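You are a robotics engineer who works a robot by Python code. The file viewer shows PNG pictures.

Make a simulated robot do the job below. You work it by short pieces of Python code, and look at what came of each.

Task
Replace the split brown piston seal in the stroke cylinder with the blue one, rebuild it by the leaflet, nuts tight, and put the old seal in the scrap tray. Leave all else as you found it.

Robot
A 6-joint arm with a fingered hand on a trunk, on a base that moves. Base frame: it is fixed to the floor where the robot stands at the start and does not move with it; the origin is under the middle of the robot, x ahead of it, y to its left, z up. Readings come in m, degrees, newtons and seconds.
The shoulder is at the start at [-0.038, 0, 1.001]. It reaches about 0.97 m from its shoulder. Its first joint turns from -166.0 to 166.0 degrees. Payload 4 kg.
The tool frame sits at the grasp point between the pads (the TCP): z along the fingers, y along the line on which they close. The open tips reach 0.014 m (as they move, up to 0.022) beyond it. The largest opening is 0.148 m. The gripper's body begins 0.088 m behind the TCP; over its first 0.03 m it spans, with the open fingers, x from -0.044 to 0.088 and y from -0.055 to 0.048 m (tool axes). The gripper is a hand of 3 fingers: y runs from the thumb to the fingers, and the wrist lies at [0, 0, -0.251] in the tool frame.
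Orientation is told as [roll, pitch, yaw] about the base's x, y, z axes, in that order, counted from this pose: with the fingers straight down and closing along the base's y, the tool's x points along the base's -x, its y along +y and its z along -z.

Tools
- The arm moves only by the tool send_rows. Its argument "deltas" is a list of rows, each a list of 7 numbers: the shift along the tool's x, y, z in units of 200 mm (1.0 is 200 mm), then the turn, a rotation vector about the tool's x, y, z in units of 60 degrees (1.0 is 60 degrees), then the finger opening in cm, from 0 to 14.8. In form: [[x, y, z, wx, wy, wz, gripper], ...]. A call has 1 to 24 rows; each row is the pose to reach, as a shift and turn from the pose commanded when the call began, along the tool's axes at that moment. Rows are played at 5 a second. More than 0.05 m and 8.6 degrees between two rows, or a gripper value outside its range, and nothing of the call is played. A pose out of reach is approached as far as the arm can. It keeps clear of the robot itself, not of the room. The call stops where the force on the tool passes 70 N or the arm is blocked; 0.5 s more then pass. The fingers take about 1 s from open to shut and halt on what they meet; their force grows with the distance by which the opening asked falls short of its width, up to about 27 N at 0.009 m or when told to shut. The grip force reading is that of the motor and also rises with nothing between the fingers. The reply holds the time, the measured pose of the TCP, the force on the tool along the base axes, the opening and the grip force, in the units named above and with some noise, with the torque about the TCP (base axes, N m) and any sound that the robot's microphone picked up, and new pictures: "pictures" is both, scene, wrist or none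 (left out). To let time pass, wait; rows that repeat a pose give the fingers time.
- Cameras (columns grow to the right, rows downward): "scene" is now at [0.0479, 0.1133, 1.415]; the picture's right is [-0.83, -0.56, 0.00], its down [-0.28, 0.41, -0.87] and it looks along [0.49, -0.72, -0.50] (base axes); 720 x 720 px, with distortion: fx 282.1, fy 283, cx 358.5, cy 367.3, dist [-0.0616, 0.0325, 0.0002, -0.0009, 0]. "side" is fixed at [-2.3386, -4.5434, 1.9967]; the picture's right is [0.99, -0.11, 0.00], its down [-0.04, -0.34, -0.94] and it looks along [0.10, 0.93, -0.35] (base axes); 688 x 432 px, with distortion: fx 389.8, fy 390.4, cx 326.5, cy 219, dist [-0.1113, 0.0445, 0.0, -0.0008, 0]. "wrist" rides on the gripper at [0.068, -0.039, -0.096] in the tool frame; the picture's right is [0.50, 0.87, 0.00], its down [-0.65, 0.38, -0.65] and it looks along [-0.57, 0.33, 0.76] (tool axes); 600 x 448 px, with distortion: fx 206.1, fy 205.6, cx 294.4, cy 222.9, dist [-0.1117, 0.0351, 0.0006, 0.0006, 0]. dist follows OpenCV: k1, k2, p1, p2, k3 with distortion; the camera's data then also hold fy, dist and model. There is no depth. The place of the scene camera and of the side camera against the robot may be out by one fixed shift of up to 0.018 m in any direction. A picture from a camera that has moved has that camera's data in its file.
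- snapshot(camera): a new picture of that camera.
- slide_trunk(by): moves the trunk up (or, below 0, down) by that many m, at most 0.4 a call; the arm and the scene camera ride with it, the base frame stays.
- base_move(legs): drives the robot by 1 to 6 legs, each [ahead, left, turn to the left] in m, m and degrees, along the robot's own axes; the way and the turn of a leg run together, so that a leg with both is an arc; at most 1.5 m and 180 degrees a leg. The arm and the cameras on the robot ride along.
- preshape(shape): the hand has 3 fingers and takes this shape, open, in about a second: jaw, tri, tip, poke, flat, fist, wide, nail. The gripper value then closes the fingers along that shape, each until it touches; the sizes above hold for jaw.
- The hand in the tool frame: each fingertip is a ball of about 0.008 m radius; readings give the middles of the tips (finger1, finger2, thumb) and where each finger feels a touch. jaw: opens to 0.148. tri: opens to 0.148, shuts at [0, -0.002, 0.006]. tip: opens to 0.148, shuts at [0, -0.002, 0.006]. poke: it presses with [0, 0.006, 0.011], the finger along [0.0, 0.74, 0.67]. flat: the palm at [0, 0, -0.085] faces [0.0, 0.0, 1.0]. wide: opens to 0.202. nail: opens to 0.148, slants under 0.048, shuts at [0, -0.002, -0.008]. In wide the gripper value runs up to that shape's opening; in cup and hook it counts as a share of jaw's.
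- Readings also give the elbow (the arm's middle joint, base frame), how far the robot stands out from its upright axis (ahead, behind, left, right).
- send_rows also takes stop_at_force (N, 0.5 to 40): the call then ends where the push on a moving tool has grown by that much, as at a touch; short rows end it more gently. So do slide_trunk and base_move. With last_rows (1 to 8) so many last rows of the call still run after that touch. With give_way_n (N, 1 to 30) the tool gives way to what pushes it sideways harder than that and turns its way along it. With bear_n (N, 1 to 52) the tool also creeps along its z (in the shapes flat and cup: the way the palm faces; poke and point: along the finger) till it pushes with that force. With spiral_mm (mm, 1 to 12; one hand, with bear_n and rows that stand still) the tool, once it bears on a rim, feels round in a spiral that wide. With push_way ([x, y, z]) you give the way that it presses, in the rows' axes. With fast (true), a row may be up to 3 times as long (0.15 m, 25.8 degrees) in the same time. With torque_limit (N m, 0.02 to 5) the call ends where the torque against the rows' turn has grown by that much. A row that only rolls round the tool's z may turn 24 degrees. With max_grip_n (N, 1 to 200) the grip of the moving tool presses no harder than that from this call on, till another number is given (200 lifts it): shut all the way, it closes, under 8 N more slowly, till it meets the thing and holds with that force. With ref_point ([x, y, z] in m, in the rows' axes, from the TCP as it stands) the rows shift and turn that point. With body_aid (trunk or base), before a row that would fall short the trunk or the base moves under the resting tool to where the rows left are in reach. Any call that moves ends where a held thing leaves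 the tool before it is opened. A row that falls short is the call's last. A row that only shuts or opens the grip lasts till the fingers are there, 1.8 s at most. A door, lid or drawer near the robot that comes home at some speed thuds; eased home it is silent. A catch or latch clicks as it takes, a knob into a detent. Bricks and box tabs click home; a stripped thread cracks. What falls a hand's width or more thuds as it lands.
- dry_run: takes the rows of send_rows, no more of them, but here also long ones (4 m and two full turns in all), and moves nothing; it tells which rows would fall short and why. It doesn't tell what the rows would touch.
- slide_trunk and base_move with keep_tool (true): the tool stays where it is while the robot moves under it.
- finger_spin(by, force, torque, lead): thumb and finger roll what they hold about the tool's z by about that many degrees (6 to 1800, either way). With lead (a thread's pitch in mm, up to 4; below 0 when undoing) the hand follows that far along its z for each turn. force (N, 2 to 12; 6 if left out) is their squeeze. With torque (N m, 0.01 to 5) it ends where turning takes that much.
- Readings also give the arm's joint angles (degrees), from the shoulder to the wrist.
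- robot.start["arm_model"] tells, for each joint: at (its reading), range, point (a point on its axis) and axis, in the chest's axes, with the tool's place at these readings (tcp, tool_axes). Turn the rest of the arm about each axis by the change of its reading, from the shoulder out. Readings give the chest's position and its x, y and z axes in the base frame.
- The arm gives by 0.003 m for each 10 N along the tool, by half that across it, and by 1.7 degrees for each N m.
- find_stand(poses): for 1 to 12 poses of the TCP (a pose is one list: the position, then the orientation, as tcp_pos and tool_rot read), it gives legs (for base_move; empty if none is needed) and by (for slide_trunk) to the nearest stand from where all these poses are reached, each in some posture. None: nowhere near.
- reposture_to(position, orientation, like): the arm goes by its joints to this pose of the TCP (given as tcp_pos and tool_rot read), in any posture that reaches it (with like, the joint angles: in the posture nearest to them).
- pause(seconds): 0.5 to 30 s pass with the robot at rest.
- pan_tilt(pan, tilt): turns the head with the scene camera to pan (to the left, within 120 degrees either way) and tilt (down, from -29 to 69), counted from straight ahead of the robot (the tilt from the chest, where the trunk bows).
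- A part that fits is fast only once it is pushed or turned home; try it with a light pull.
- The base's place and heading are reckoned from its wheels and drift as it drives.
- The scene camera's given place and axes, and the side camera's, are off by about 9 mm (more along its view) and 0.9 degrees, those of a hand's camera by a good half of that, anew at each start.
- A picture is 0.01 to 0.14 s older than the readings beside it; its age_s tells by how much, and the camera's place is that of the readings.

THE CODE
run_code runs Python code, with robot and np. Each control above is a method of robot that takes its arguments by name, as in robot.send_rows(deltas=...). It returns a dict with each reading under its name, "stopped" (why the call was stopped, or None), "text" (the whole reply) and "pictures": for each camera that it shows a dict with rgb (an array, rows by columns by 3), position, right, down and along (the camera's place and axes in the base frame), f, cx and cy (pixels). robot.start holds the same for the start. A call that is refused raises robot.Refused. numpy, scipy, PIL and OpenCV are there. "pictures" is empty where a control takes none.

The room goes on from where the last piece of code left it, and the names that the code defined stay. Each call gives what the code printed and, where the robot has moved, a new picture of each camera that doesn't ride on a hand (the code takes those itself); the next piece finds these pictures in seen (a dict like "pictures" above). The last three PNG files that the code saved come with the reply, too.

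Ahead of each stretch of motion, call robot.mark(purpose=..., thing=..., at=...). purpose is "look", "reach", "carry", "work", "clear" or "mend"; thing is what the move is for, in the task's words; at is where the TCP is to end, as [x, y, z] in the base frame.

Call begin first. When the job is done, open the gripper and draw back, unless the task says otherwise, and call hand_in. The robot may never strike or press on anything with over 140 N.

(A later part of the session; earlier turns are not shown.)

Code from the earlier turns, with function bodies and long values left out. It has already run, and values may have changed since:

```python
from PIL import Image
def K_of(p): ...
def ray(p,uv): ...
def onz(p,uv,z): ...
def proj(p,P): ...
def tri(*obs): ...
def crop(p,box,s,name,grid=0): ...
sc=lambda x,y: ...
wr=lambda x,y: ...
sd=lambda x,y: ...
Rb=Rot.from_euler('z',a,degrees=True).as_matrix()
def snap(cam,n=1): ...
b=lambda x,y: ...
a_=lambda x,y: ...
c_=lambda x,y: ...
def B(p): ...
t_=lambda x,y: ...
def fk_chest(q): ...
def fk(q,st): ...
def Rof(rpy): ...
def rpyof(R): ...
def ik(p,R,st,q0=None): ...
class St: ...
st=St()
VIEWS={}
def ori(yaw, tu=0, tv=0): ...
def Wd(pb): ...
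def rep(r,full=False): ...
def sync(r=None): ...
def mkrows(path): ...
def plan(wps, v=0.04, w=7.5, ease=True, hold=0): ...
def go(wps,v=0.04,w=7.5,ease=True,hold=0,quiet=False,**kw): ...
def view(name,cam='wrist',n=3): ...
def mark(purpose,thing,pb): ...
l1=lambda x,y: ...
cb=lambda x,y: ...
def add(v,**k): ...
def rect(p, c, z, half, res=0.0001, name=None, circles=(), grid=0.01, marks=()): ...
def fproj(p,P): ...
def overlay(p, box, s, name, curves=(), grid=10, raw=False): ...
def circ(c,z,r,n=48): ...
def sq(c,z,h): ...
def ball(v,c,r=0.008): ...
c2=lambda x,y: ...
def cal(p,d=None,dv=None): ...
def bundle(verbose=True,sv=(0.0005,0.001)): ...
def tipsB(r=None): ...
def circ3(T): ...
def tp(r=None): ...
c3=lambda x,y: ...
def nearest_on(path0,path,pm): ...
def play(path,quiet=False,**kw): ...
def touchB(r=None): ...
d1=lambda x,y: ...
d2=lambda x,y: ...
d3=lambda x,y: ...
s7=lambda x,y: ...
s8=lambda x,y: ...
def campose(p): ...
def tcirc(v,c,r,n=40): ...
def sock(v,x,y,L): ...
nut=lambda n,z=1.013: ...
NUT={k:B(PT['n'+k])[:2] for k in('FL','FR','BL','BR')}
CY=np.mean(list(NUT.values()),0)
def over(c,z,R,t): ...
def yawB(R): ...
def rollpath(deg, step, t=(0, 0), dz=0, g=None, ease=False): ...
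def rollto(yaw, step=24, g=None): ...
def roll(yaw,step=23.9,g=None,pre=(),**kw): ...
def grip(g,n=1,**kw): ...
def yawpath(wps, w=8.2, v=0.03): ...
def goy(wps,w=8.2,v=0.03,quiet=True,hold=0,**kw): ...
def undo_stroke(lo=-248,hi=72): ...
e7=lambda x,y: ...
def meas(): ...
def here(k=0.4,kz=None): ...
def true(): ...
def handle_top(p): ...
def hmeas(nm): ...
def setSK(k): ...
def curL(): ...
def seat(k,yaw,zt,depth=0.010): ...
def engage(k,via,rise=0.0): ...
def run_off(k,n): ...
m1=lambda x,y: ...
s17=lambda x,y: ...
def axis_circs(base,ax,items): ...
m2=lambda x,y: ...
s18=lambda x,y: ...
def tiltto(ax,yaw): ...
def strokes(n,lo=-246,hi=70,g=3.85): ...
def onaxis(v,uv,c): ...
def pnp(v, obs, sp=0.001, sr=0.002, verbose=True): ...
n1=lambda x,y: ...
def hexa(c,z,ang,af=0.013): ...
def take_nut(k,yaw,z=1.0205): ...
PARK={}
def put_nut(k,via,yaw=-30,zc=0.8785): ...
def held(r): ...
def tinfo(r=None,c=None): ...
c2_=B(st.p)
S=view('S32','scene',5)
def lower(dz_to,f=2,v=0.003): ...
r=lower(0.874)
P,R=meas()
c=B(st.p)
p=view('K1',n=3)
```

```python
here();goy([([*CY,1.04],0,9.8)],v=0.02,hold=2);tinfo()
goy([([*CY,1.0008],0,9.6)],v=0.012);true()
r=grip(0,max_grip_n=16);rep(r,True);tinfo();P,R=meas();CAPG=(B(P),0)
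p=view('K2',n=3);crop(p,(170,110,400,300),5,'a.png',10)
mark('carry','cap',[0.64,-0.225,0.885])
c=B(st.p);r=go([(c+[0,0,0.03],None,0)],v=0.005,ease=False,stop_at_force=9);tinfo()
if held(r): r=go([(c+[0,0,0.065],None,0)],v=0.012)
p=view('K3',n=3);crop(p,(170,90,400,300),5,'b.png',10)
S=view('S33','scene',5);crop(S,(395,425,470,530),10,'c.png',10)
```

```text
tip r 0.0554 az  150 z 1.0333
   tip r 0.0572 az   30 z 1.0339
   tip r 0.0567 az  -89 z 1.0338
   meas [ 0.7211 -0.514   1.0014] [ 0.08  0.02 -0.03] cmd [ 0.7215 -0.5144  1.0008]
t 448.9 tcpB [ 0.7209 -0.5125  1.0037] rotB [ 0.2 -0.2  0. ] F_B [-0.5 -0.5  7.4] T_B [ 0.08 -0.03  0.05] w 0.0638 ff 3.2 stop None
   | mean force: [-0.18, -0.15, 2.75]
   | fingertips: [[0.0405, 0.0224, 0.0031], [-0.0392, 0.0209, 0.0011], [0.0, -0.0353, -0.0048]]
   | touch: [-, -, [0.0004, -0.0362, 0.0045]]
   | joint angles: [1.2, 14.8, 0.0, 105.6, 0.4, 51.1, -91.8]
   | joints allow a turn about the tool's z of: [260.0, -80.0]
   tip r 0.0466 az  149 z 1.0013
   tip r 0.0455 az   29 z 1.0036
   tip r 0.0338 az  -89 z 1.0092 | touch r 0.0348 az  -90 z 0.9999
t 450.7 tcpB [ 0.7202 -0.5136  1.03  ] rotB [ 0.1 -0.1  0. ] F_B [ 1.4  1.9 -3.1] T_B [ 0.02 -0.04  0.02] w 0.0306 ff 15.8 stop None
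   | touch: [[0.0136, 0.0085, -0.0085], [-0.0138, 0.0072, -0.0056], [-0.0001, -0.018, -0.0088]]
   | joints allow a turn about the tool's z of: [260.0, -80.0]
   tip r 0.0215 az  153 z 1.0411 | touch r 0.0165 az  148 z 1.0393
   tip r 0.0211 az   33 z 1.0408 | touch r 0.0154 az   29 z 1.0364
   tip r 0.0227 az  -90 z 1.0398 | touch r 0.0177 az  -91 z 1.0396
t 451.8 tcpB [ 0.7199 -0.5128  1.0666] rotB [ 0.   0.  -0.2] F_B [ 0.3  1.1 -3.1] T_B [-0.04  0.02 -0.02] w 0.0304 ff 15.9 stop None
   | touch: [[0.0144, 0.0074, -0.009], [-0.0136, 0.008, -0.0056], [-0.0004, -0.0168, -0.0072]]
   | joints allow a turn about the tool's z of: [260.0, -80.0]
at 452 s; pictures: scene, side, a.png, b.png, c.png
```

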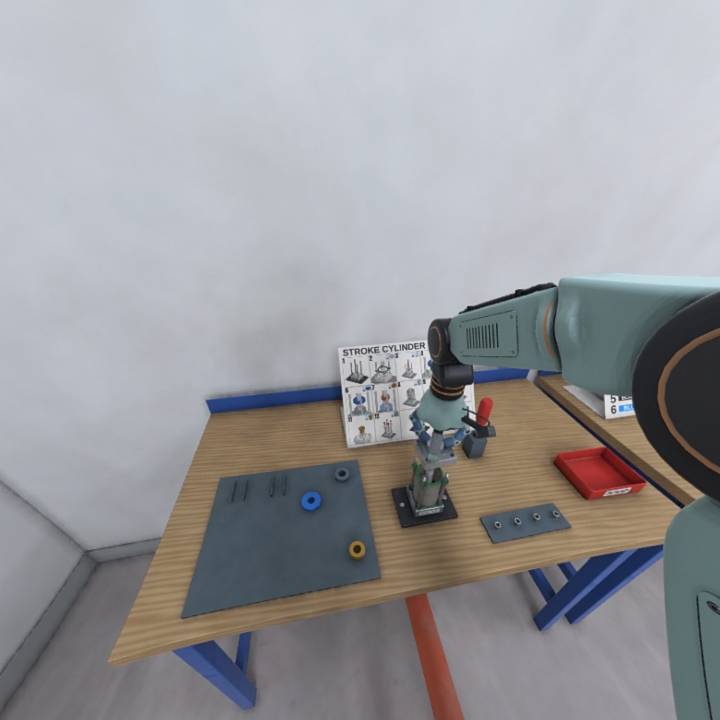

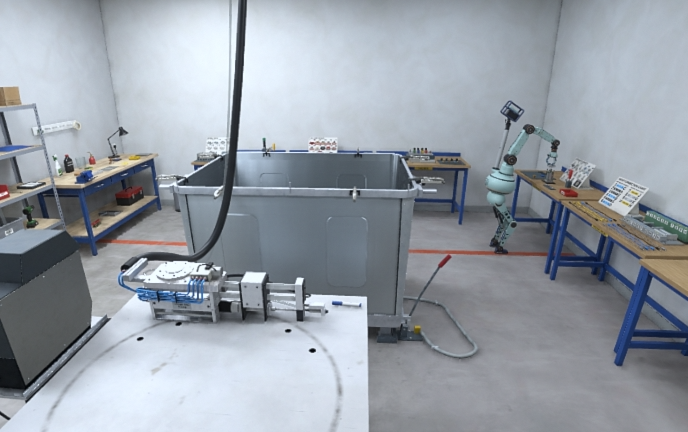

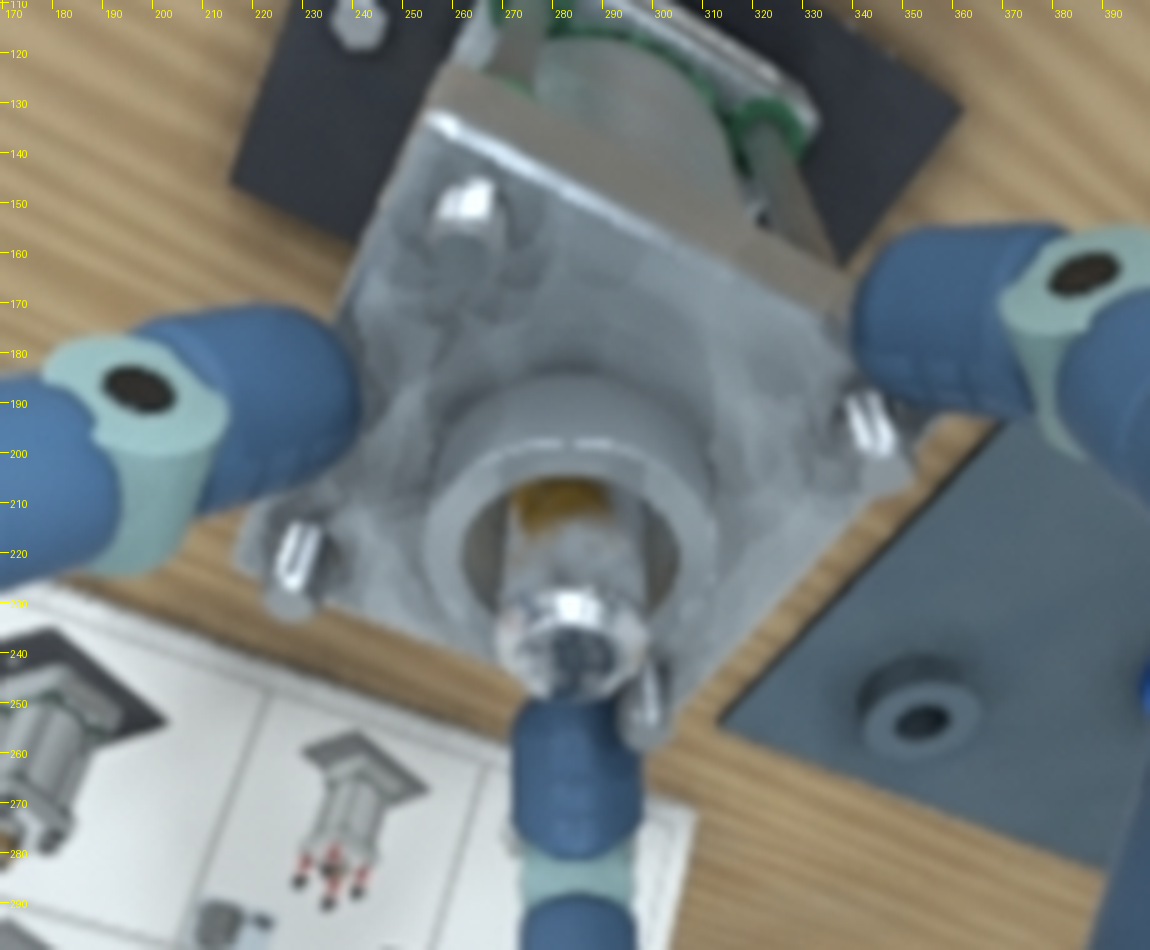

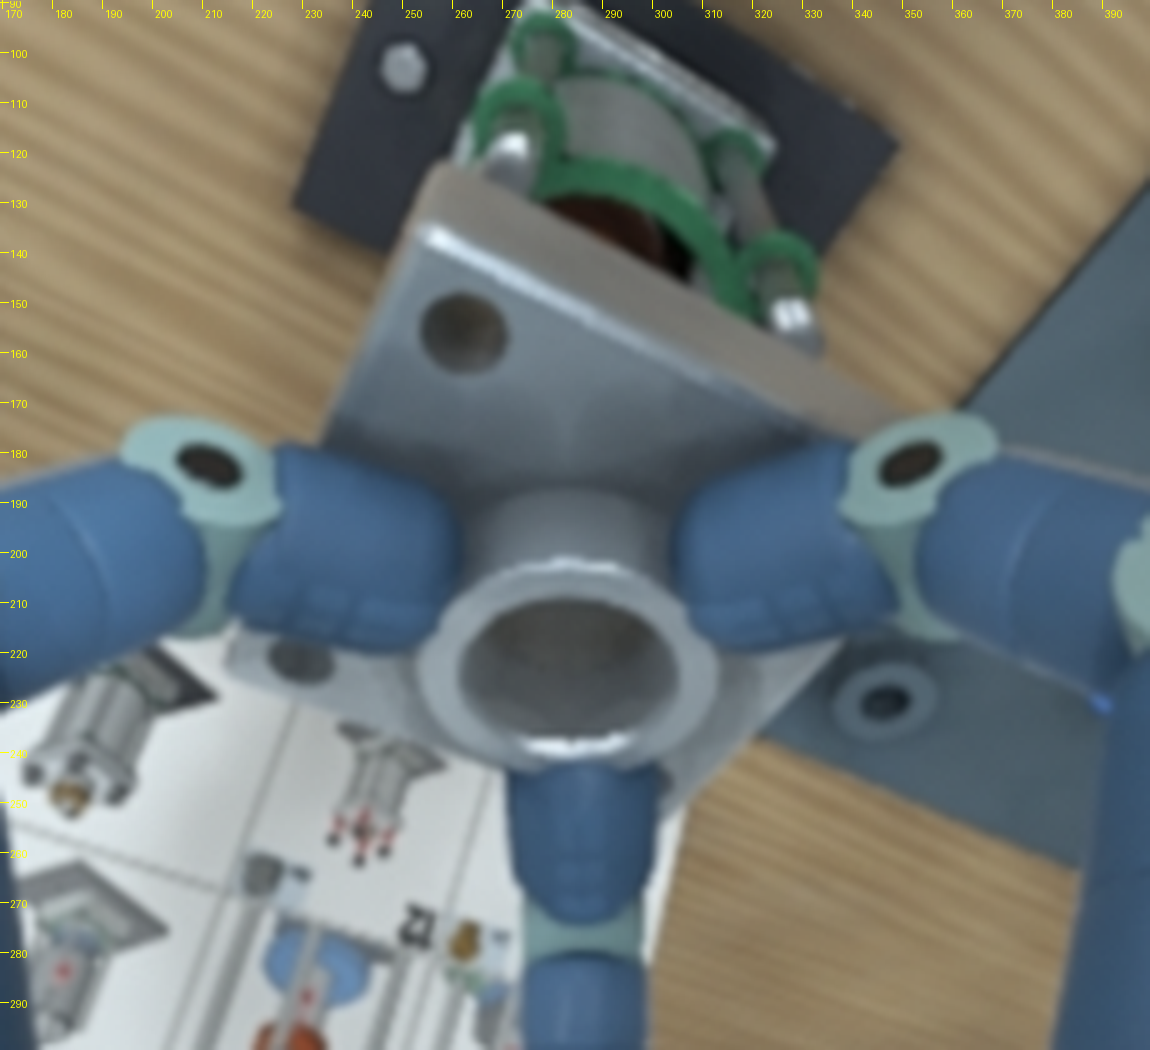

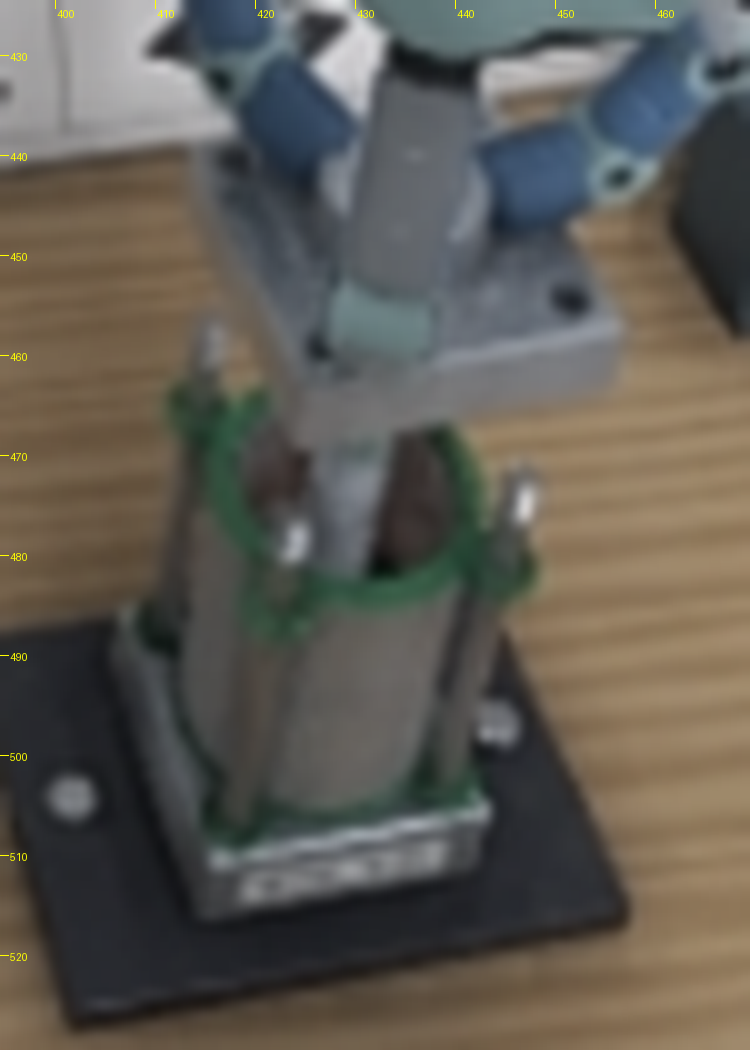

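```python
c=B(st.p)
goy([([0.70,-0.45,1.07],0),([0.655,-0.28,0.99],0),([0.64,-0.225,0.93],0),([0.64,-0.225,0.897],0)],v=0.035);rep(st.r);tp()
r=lower(0.872,f=3);P,R=meas();PARK['cap']=(B(P),st.yaw);print(PARK['cap'])
mark('clear','cap',[0.64,-0.225,0.93]);r=grip(4.6);rep(r)
p=view('K4',n=3);crop(p,(170,110,400,300),5,'a.png',10)
mark('reach','upper gasket',[*CY,1.0])
c=B(st.p);goy([(c+[0,0,0.045],0),([0.69,-0.40,1.04],-15),([CY[0]+0.045,CY[1],1.05],-30,8.0)],v=0.04)
p=view('G1',n=5);crop(p,(210,50,370,210),6.5,'b.png',10)
S=view('S34','scene',8);crop(S,(395,440,465,530),12,'c.png',10)
```

```text
t 454.7 tcpB [ 0.6428 -0.2239  0.8968] rotB [ 0.   0.  -0.2] F_B [-0.5 -0.1 -2.6] T_B [-0.03  0.01 -0.03] w 0.0303 ff 15.9 stop None
   | touch: [[0.0155, 0.0081, -0.0094], [-0.0143, 0.0071, -0.0055], [0.0019, -0.017, -0.0068]]
   | joints allow a turn about the tool's z of: [220.0, -120.0]
   tips z [0.9047 0.9078 0.9058] centre B [ 0.6426 -0.225 ] centre tool [ 0.0002 -0.0011] r 0.0219
t 455.8 tcpB [ 0.6404 -0.2261  0.8933] rotB [ 0.1  0.1 -0.2] F_B [ 0.1  0.5 -1.2] T_B [0.01 0.05 0.01] w 0.0308 ff 16.0 stop stopped in row 3: the force on the tool changed by as much as was asked; the commanded pose now lies on the row's line, as far along as the tool got
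   | touch: [[0.015, 0.0072, -0.0084], [-0.0133, 0.0072, -0.0047], [-0.0002, -0.0172, -0.0077]]
   | joints allow a turn about the tool's z of: [220.0, -120.0]
   | stopped in row 3: the force on the tool changed by as much as was asked; the commanded pose now lies on the row's line, as far along as the tool got
(array([ 0.6412, -0.226 ,  0.8944]), 0)
t 456.9 tcpB [ 0.6404 -0.226   0.8933] rotB [ 0.   0.  -0.2] F_B [ 0.4 -0.2  0.3] T_B [ 0.03 -0.04  0.02] w 0.0475 ff 0.1 stop None
   | mean force: [-0.07, -0.06, -0.44]
   | joints allow a turn about the tool's z of: [220.0, -120.0]
at 460 s; pictures: scene, side, a.png, b.png, c.png
```

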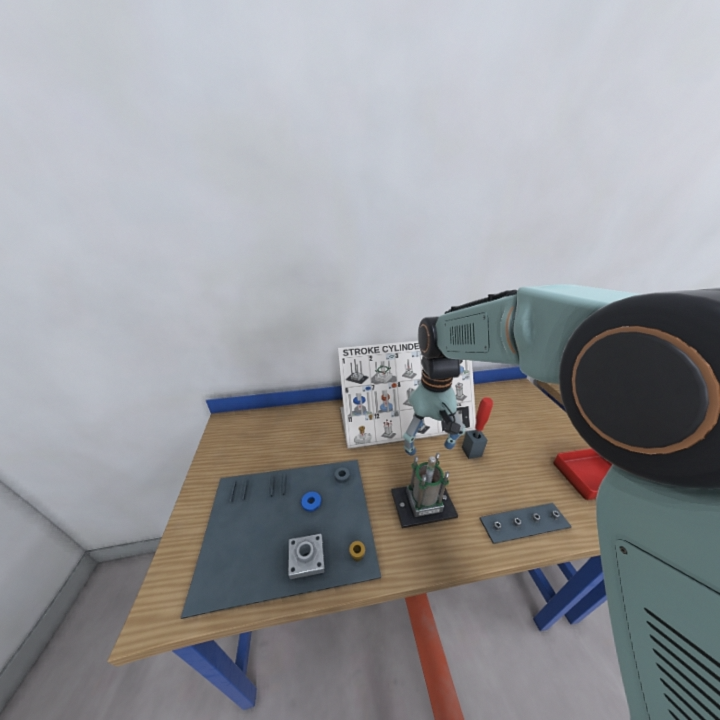

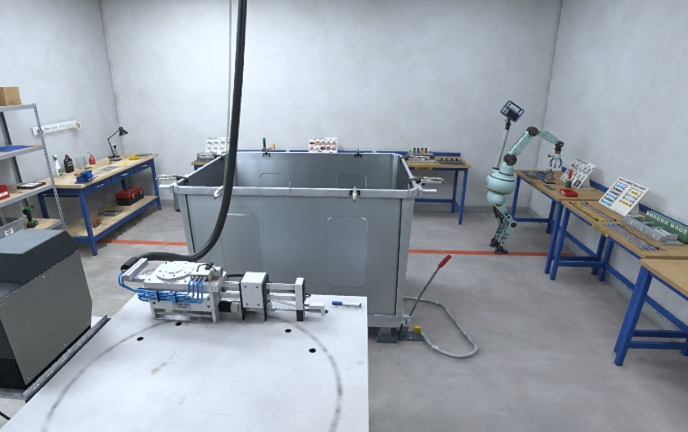

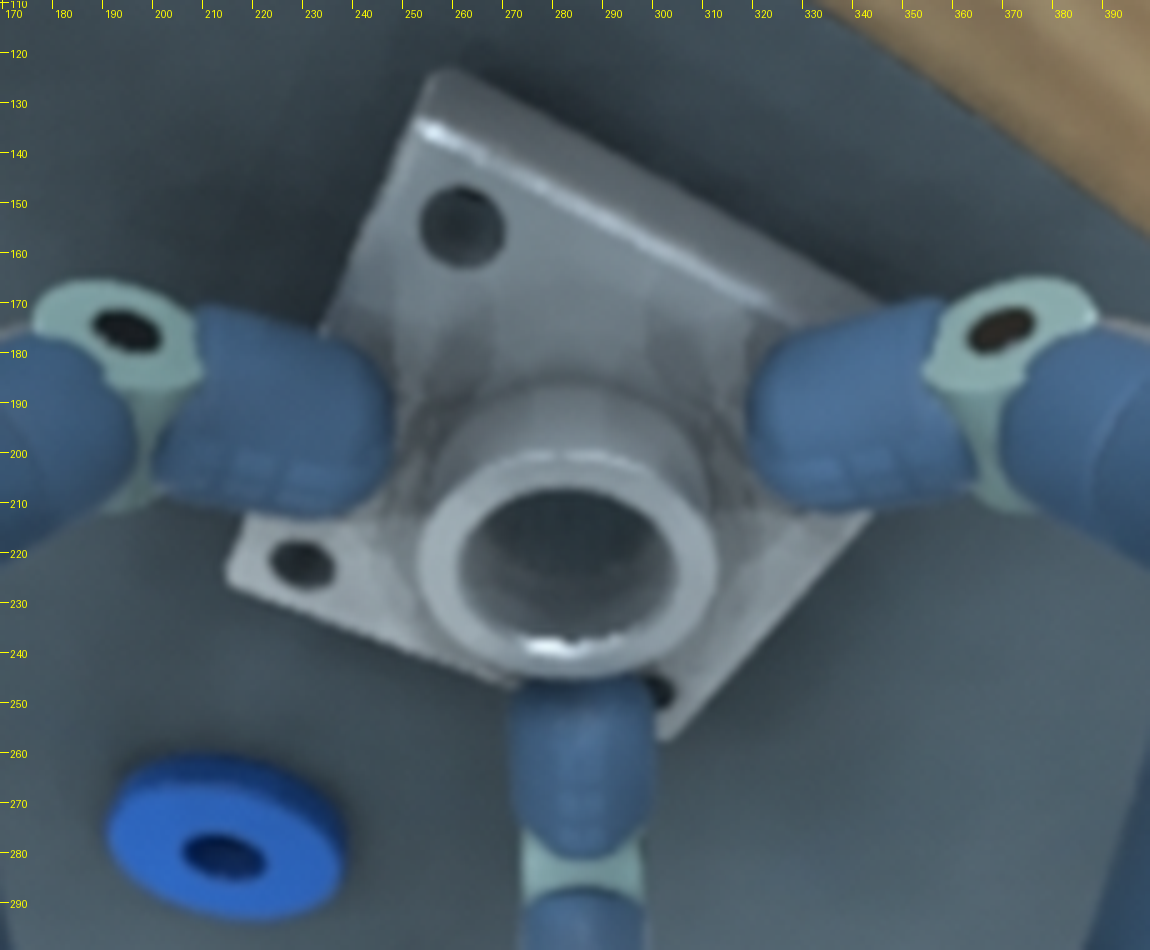

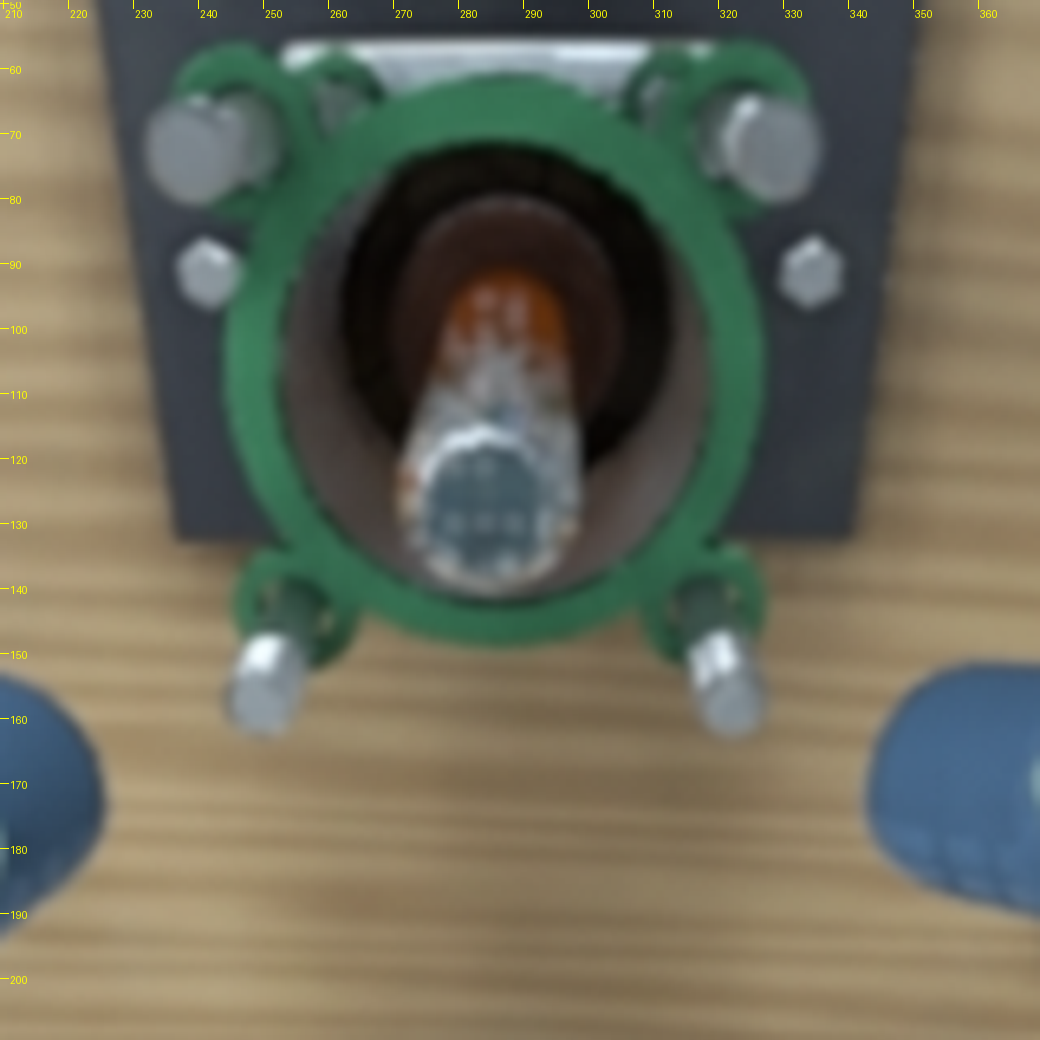

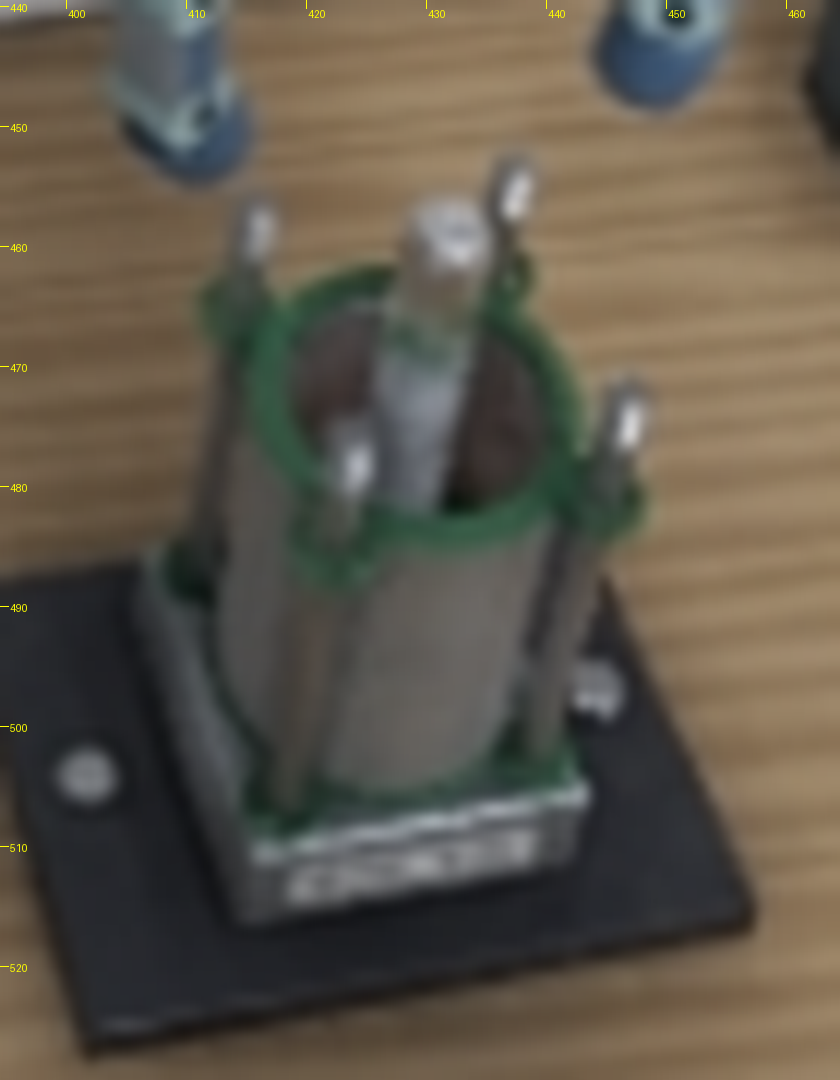

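```python
g1=lambda x,y:(210+x/6.5-.5,50+y/6.5-.5)
pnp('G1',[('boltR',g1(208,274)),('boltL',g1(812,273)),('plBR',g1(177,542)),('plBL',g1(855,541))])
for k,uv in dict(FR=g1(193,153),FL=g1(776,150),BR=g1(263,703),BL=g1(732,703)).items(): print(k,[B(onz(cal('G1'),uv,z)) for z in(1.011,1.014)])
_=rect('G1',CY,0.986,0.042,0.00008,'a.png',circles=[(*CY,0.029),(*CY,0.023)]+[(*NUT[k],0.0075) for k in NUT])
cs=[circ(CY,0.986,0.029),circ(CY,0.986,0.023),circ(CY,0.894,0.0265),sq(CY,0.891,0.0345),circ(NUT['FR'],0.986,0.0075),circ(NUT['FR'],1.013,0.003)]
overlay('S34',(400,445,455,520),15,'b.png',cs,5)
overlay('K3',(240,80,350,170),10,'c.png',cs,5)
```

```text
G1 dv [-0.6 -0.4  1. ] [ 0.01 -0.06  0.01] res [[0.2, 0.2], [0.2, 0.2], [-0.1, -0.5], [-0.6, -0.2]]
FR [array([ 0.6948, -0.5403,  1.011 ]), array([ 0.6946, -0.5396,  1.014 ])]
FL [array([ 0.6949, -0.4889,  1.011 ]), array([ 0.6947, -0.4893,  1.014 ])]
BR [array([ 0.7467, -0.5403,  1.011 ]), array([ 0.7455, -0.5397,  1.014 ])]
BL [array([ 0.7471, -0.4888,  1.011 ]), array([ 0.7459, -0.4892,  1.014 ])]
at 460 s; pictures: a.png, b.png, c.png
```

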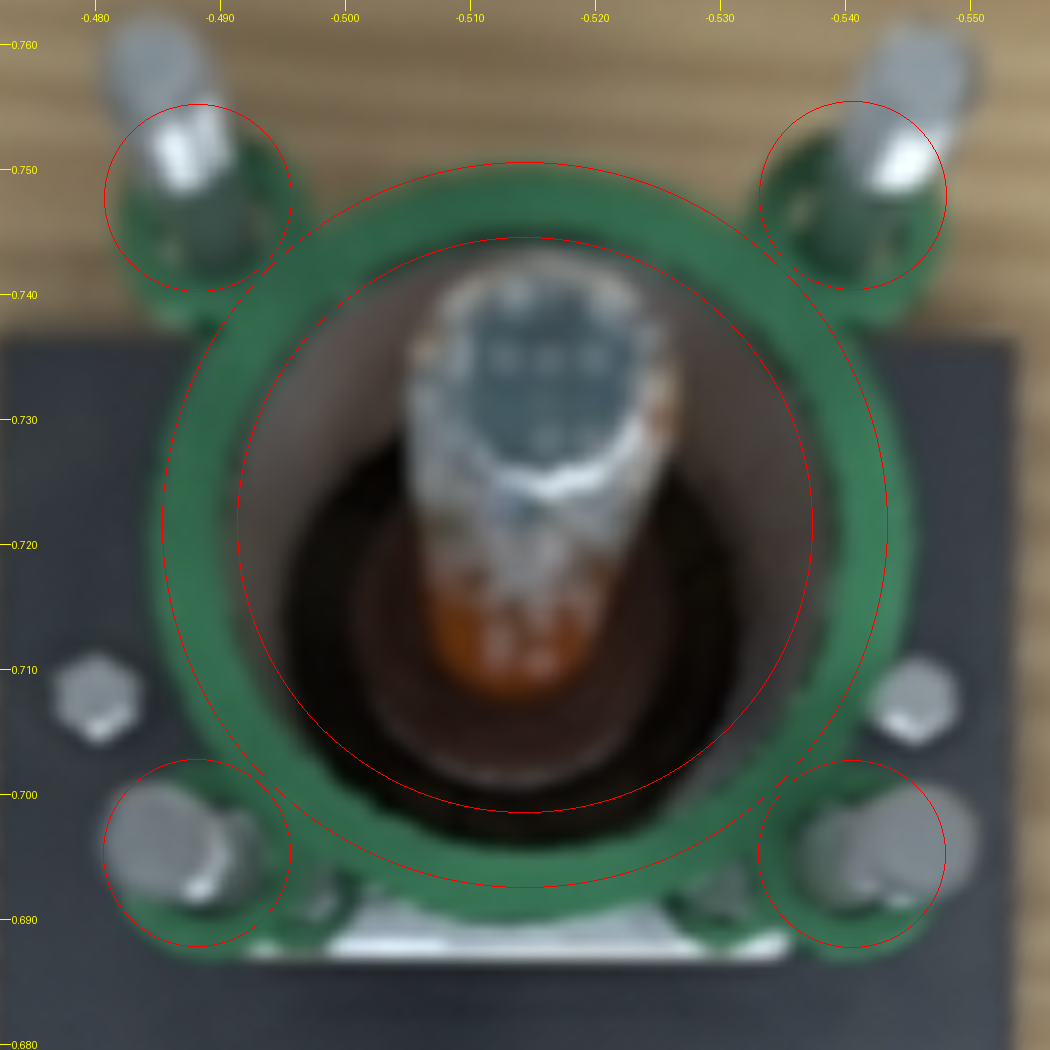

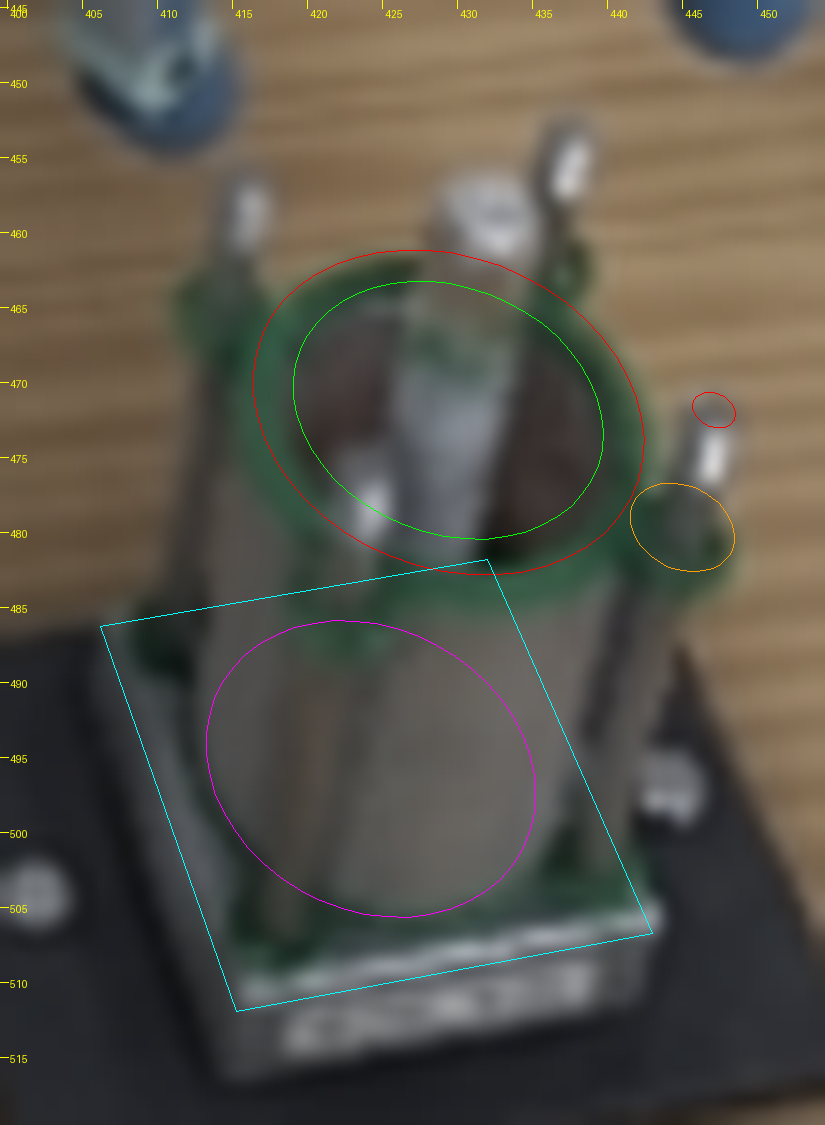

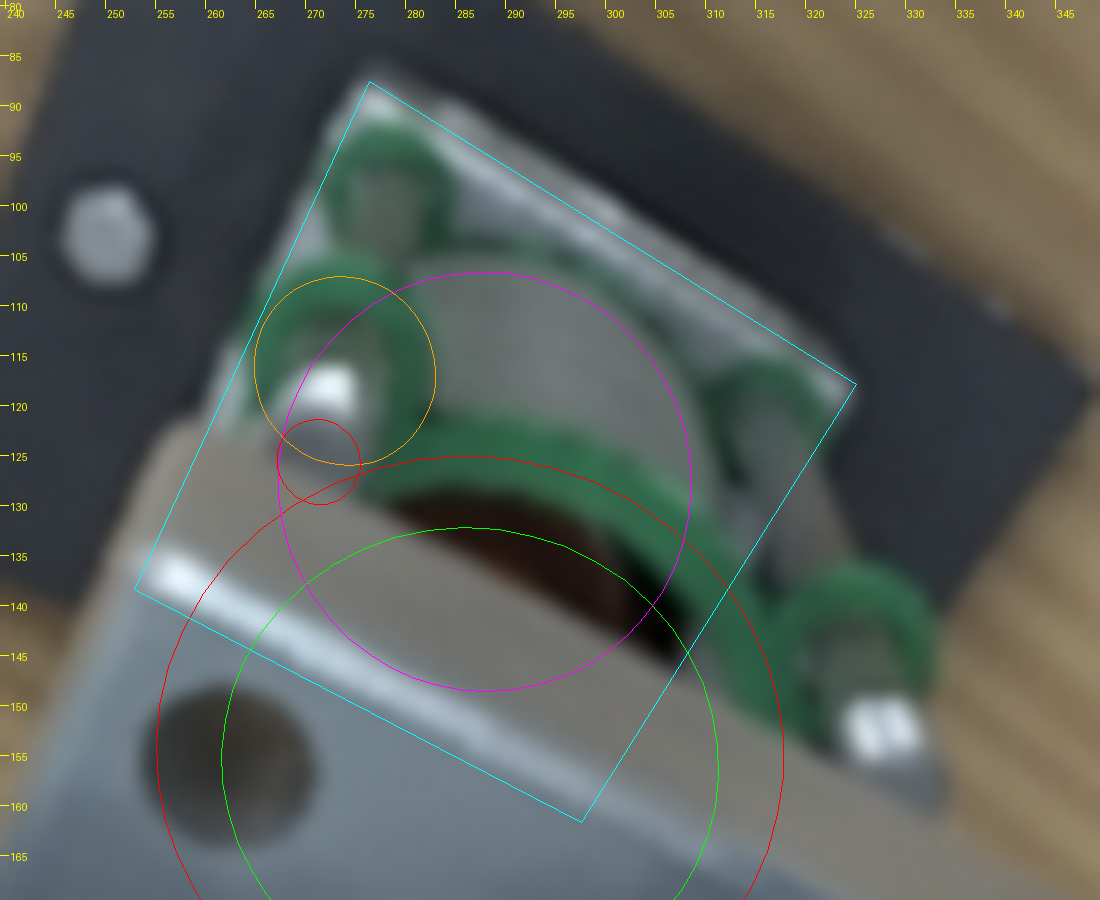

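```python
k3=lambda x,y:(170+x/5-.5,90+y/5-.5); k2=lambda x,y:(170+x/5-.5,110+y/5-.5)
pnp('K3',[('boltR',k3(404,67)),('plFL',k3(901,146)),('plBR',k3(291,208)),('ring',k3(884,702)),('leafBL',k3(690,810))][:4])
s34=lambda x,y:(395+x/12-.5,440+y/12-.5)
pnp('S34',[('boltL',s34(87,775)),('boltR',s34(597,687))],sp=0.0005,sr=0.001)
ROD={k:CY+0.026*np.array(s) for k,s in dict(FL=(-1,1),FR=(-1,-1),BL=(1,1),BR=(1,-1)).items()}
def green(v):
    im=VIEWS[v]['rgb'].astype(float);return (im[...,1]-0.5*(im[...,0]+im[...,2]))/(im.mean(2)+20)
from scipy.ndimage import map_coordinates
def samp(img,v,Pb): uv=fproj(cal(v),Pb@Rb.T);return map_coordinates(img,[uv[:,1],uv[:,0]],order=1)
GI={v:green(v) for v in('G1','K3','S34')}
arcs={'G1':np.r_[-25:25:3,65:115:3,245:295:3,165:195:3],'K3':np.r_[160:200:2],'S34':np.r_[70:115:3,160:205:3,250:290:3,0:25:3]}
def score(z,cu,cv,rm):
    s=0
    for v,aa in arcs.items():
        t=np.radians(aa);f=lambda r:samp(GI[v],v,np.c_[cu+r*np.cos(t),cv+r*np.sin(t),np.full(len(t),z)]).mean()
        s+=f(rm-0.002)+f(rm)+f(rm+0.002)
    return s
from scipy.optimize import minimize
s=minimize(lambda x:-score(*(x/1000)),[983,721.5,-514.3,28],method='Nelder-Mead',options=dict(initial_simplex=np.array([983,721.5,-514.3,28])+np.vstack([np.zeros(4),np.eye(4)*1.5])));print(s.x)
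zg=s.x[0]/1000;cg=s.x[1:3]/1000
cs=[circ(cg,zg,0.031),circ(cg,zg,0.0255),circ(CY,0.894,0.028)]+[circ(ROD[k],zg,0.008) for k in ROD]
overlay('S34',(400,445,455,520),13,'b.png',cs,5);overlay('K3',(240,80,350,170),8,'c.png',cs,5);overlay('G1',(225,45,345,170),8,'a.png',cs,5)
```

```text
K3 dv [ 0.5 -0.5 -0.5] [ 0.02  0.09 -0.02] res [[0.1, 0.8], [-0.1, -0.4], [-0.0, -0.5], [0.3, 0.2]]
S34 dv [-0. -0.  0.] [ 0. -0. -0.] res [[0.2, 0.1], [-0.2, -0.1]]
[ 980.8632  721.1515 -514.803    28.0961]
at 460 s; pictures: b.png, c.png, a.png
```

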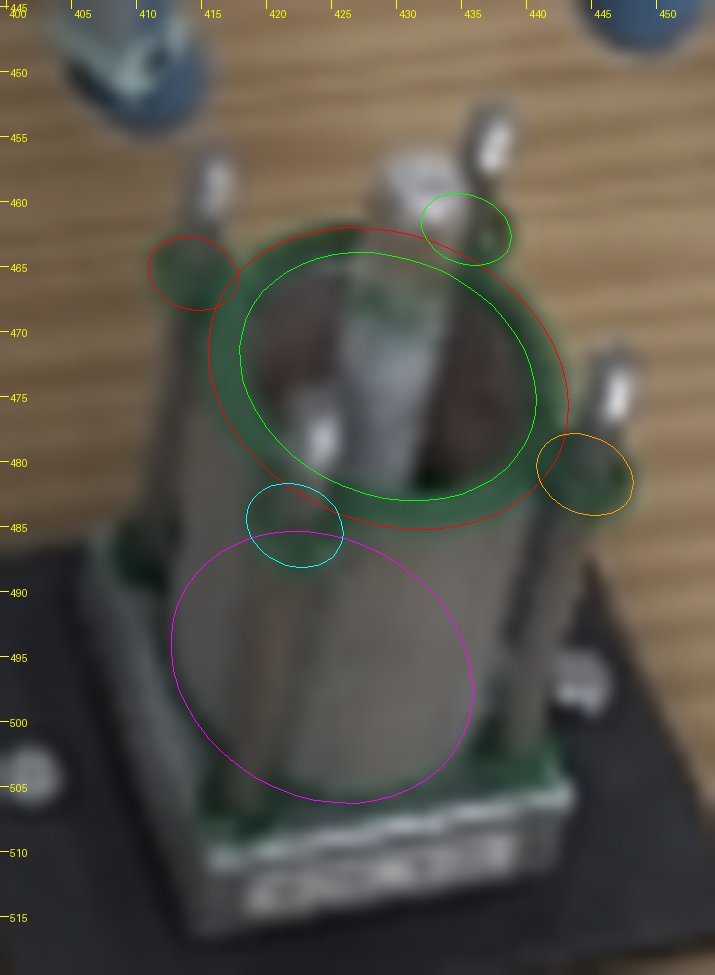

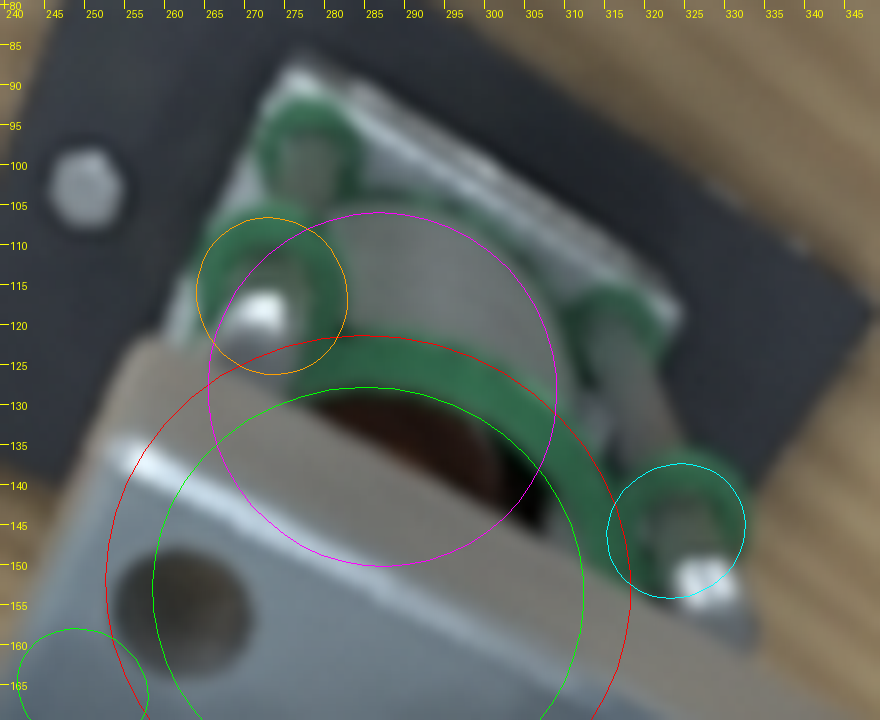

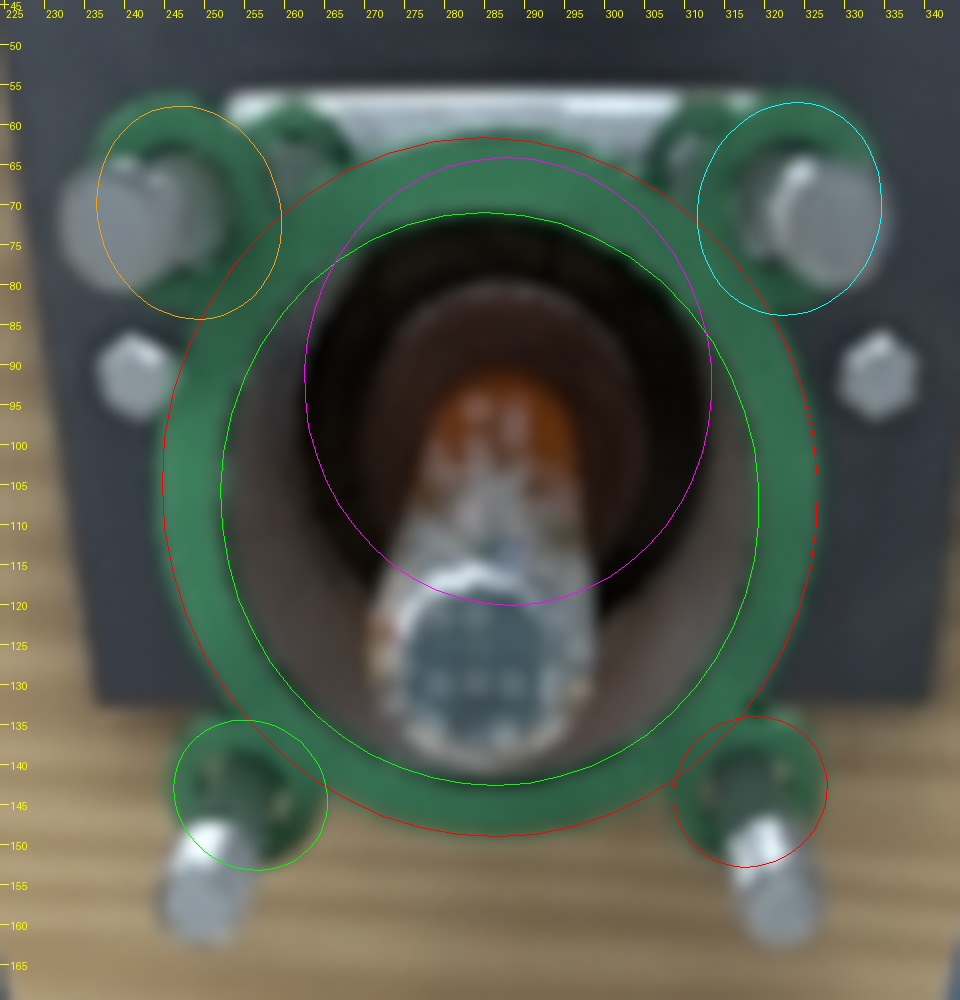

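```python
import inspect
p=view('G2');Image.fromarray(p['rgb']).resize((1200,896),Image.LANCZOS).save('a.png')
s=view('S35','scene');crop(s,(180,150,620,560),2.6,'b.png',20)
rect('G2',CY,0.981,0.06,0.00012,'c.png',circles=[(0.7212,-0.5148,0.031),(0.7212,-0.5148,0.0255)])
print(B(st.p));rep(st.r,True)
```

```text
[ 0.7665 -0.5144  1.05  ]
t 459.7 tcpB [ 0.7656 -0.5149  1.0495] rotB [ -0.1  -0.1 -29.9] F_B [-0.  -0.4  0.3] T_B [ 0.02 -0.02 -0.01] w 0.0789 ff 0.0 stop None
   | fingertips: [[0.0403, 0.0233, 0.0054], [-0.041, 0.0228, 0.0056], [0.0001, -0.048, 0.0058]]
   | joint angles: [1.0, 17.6, 0.0, 92.6, 0.1, 61.5, -61.6]
   | joints allow a turn about the tool's z of: [230.0, -110.0]
at 460 s; pictures: a.png, b.png, c.png
```

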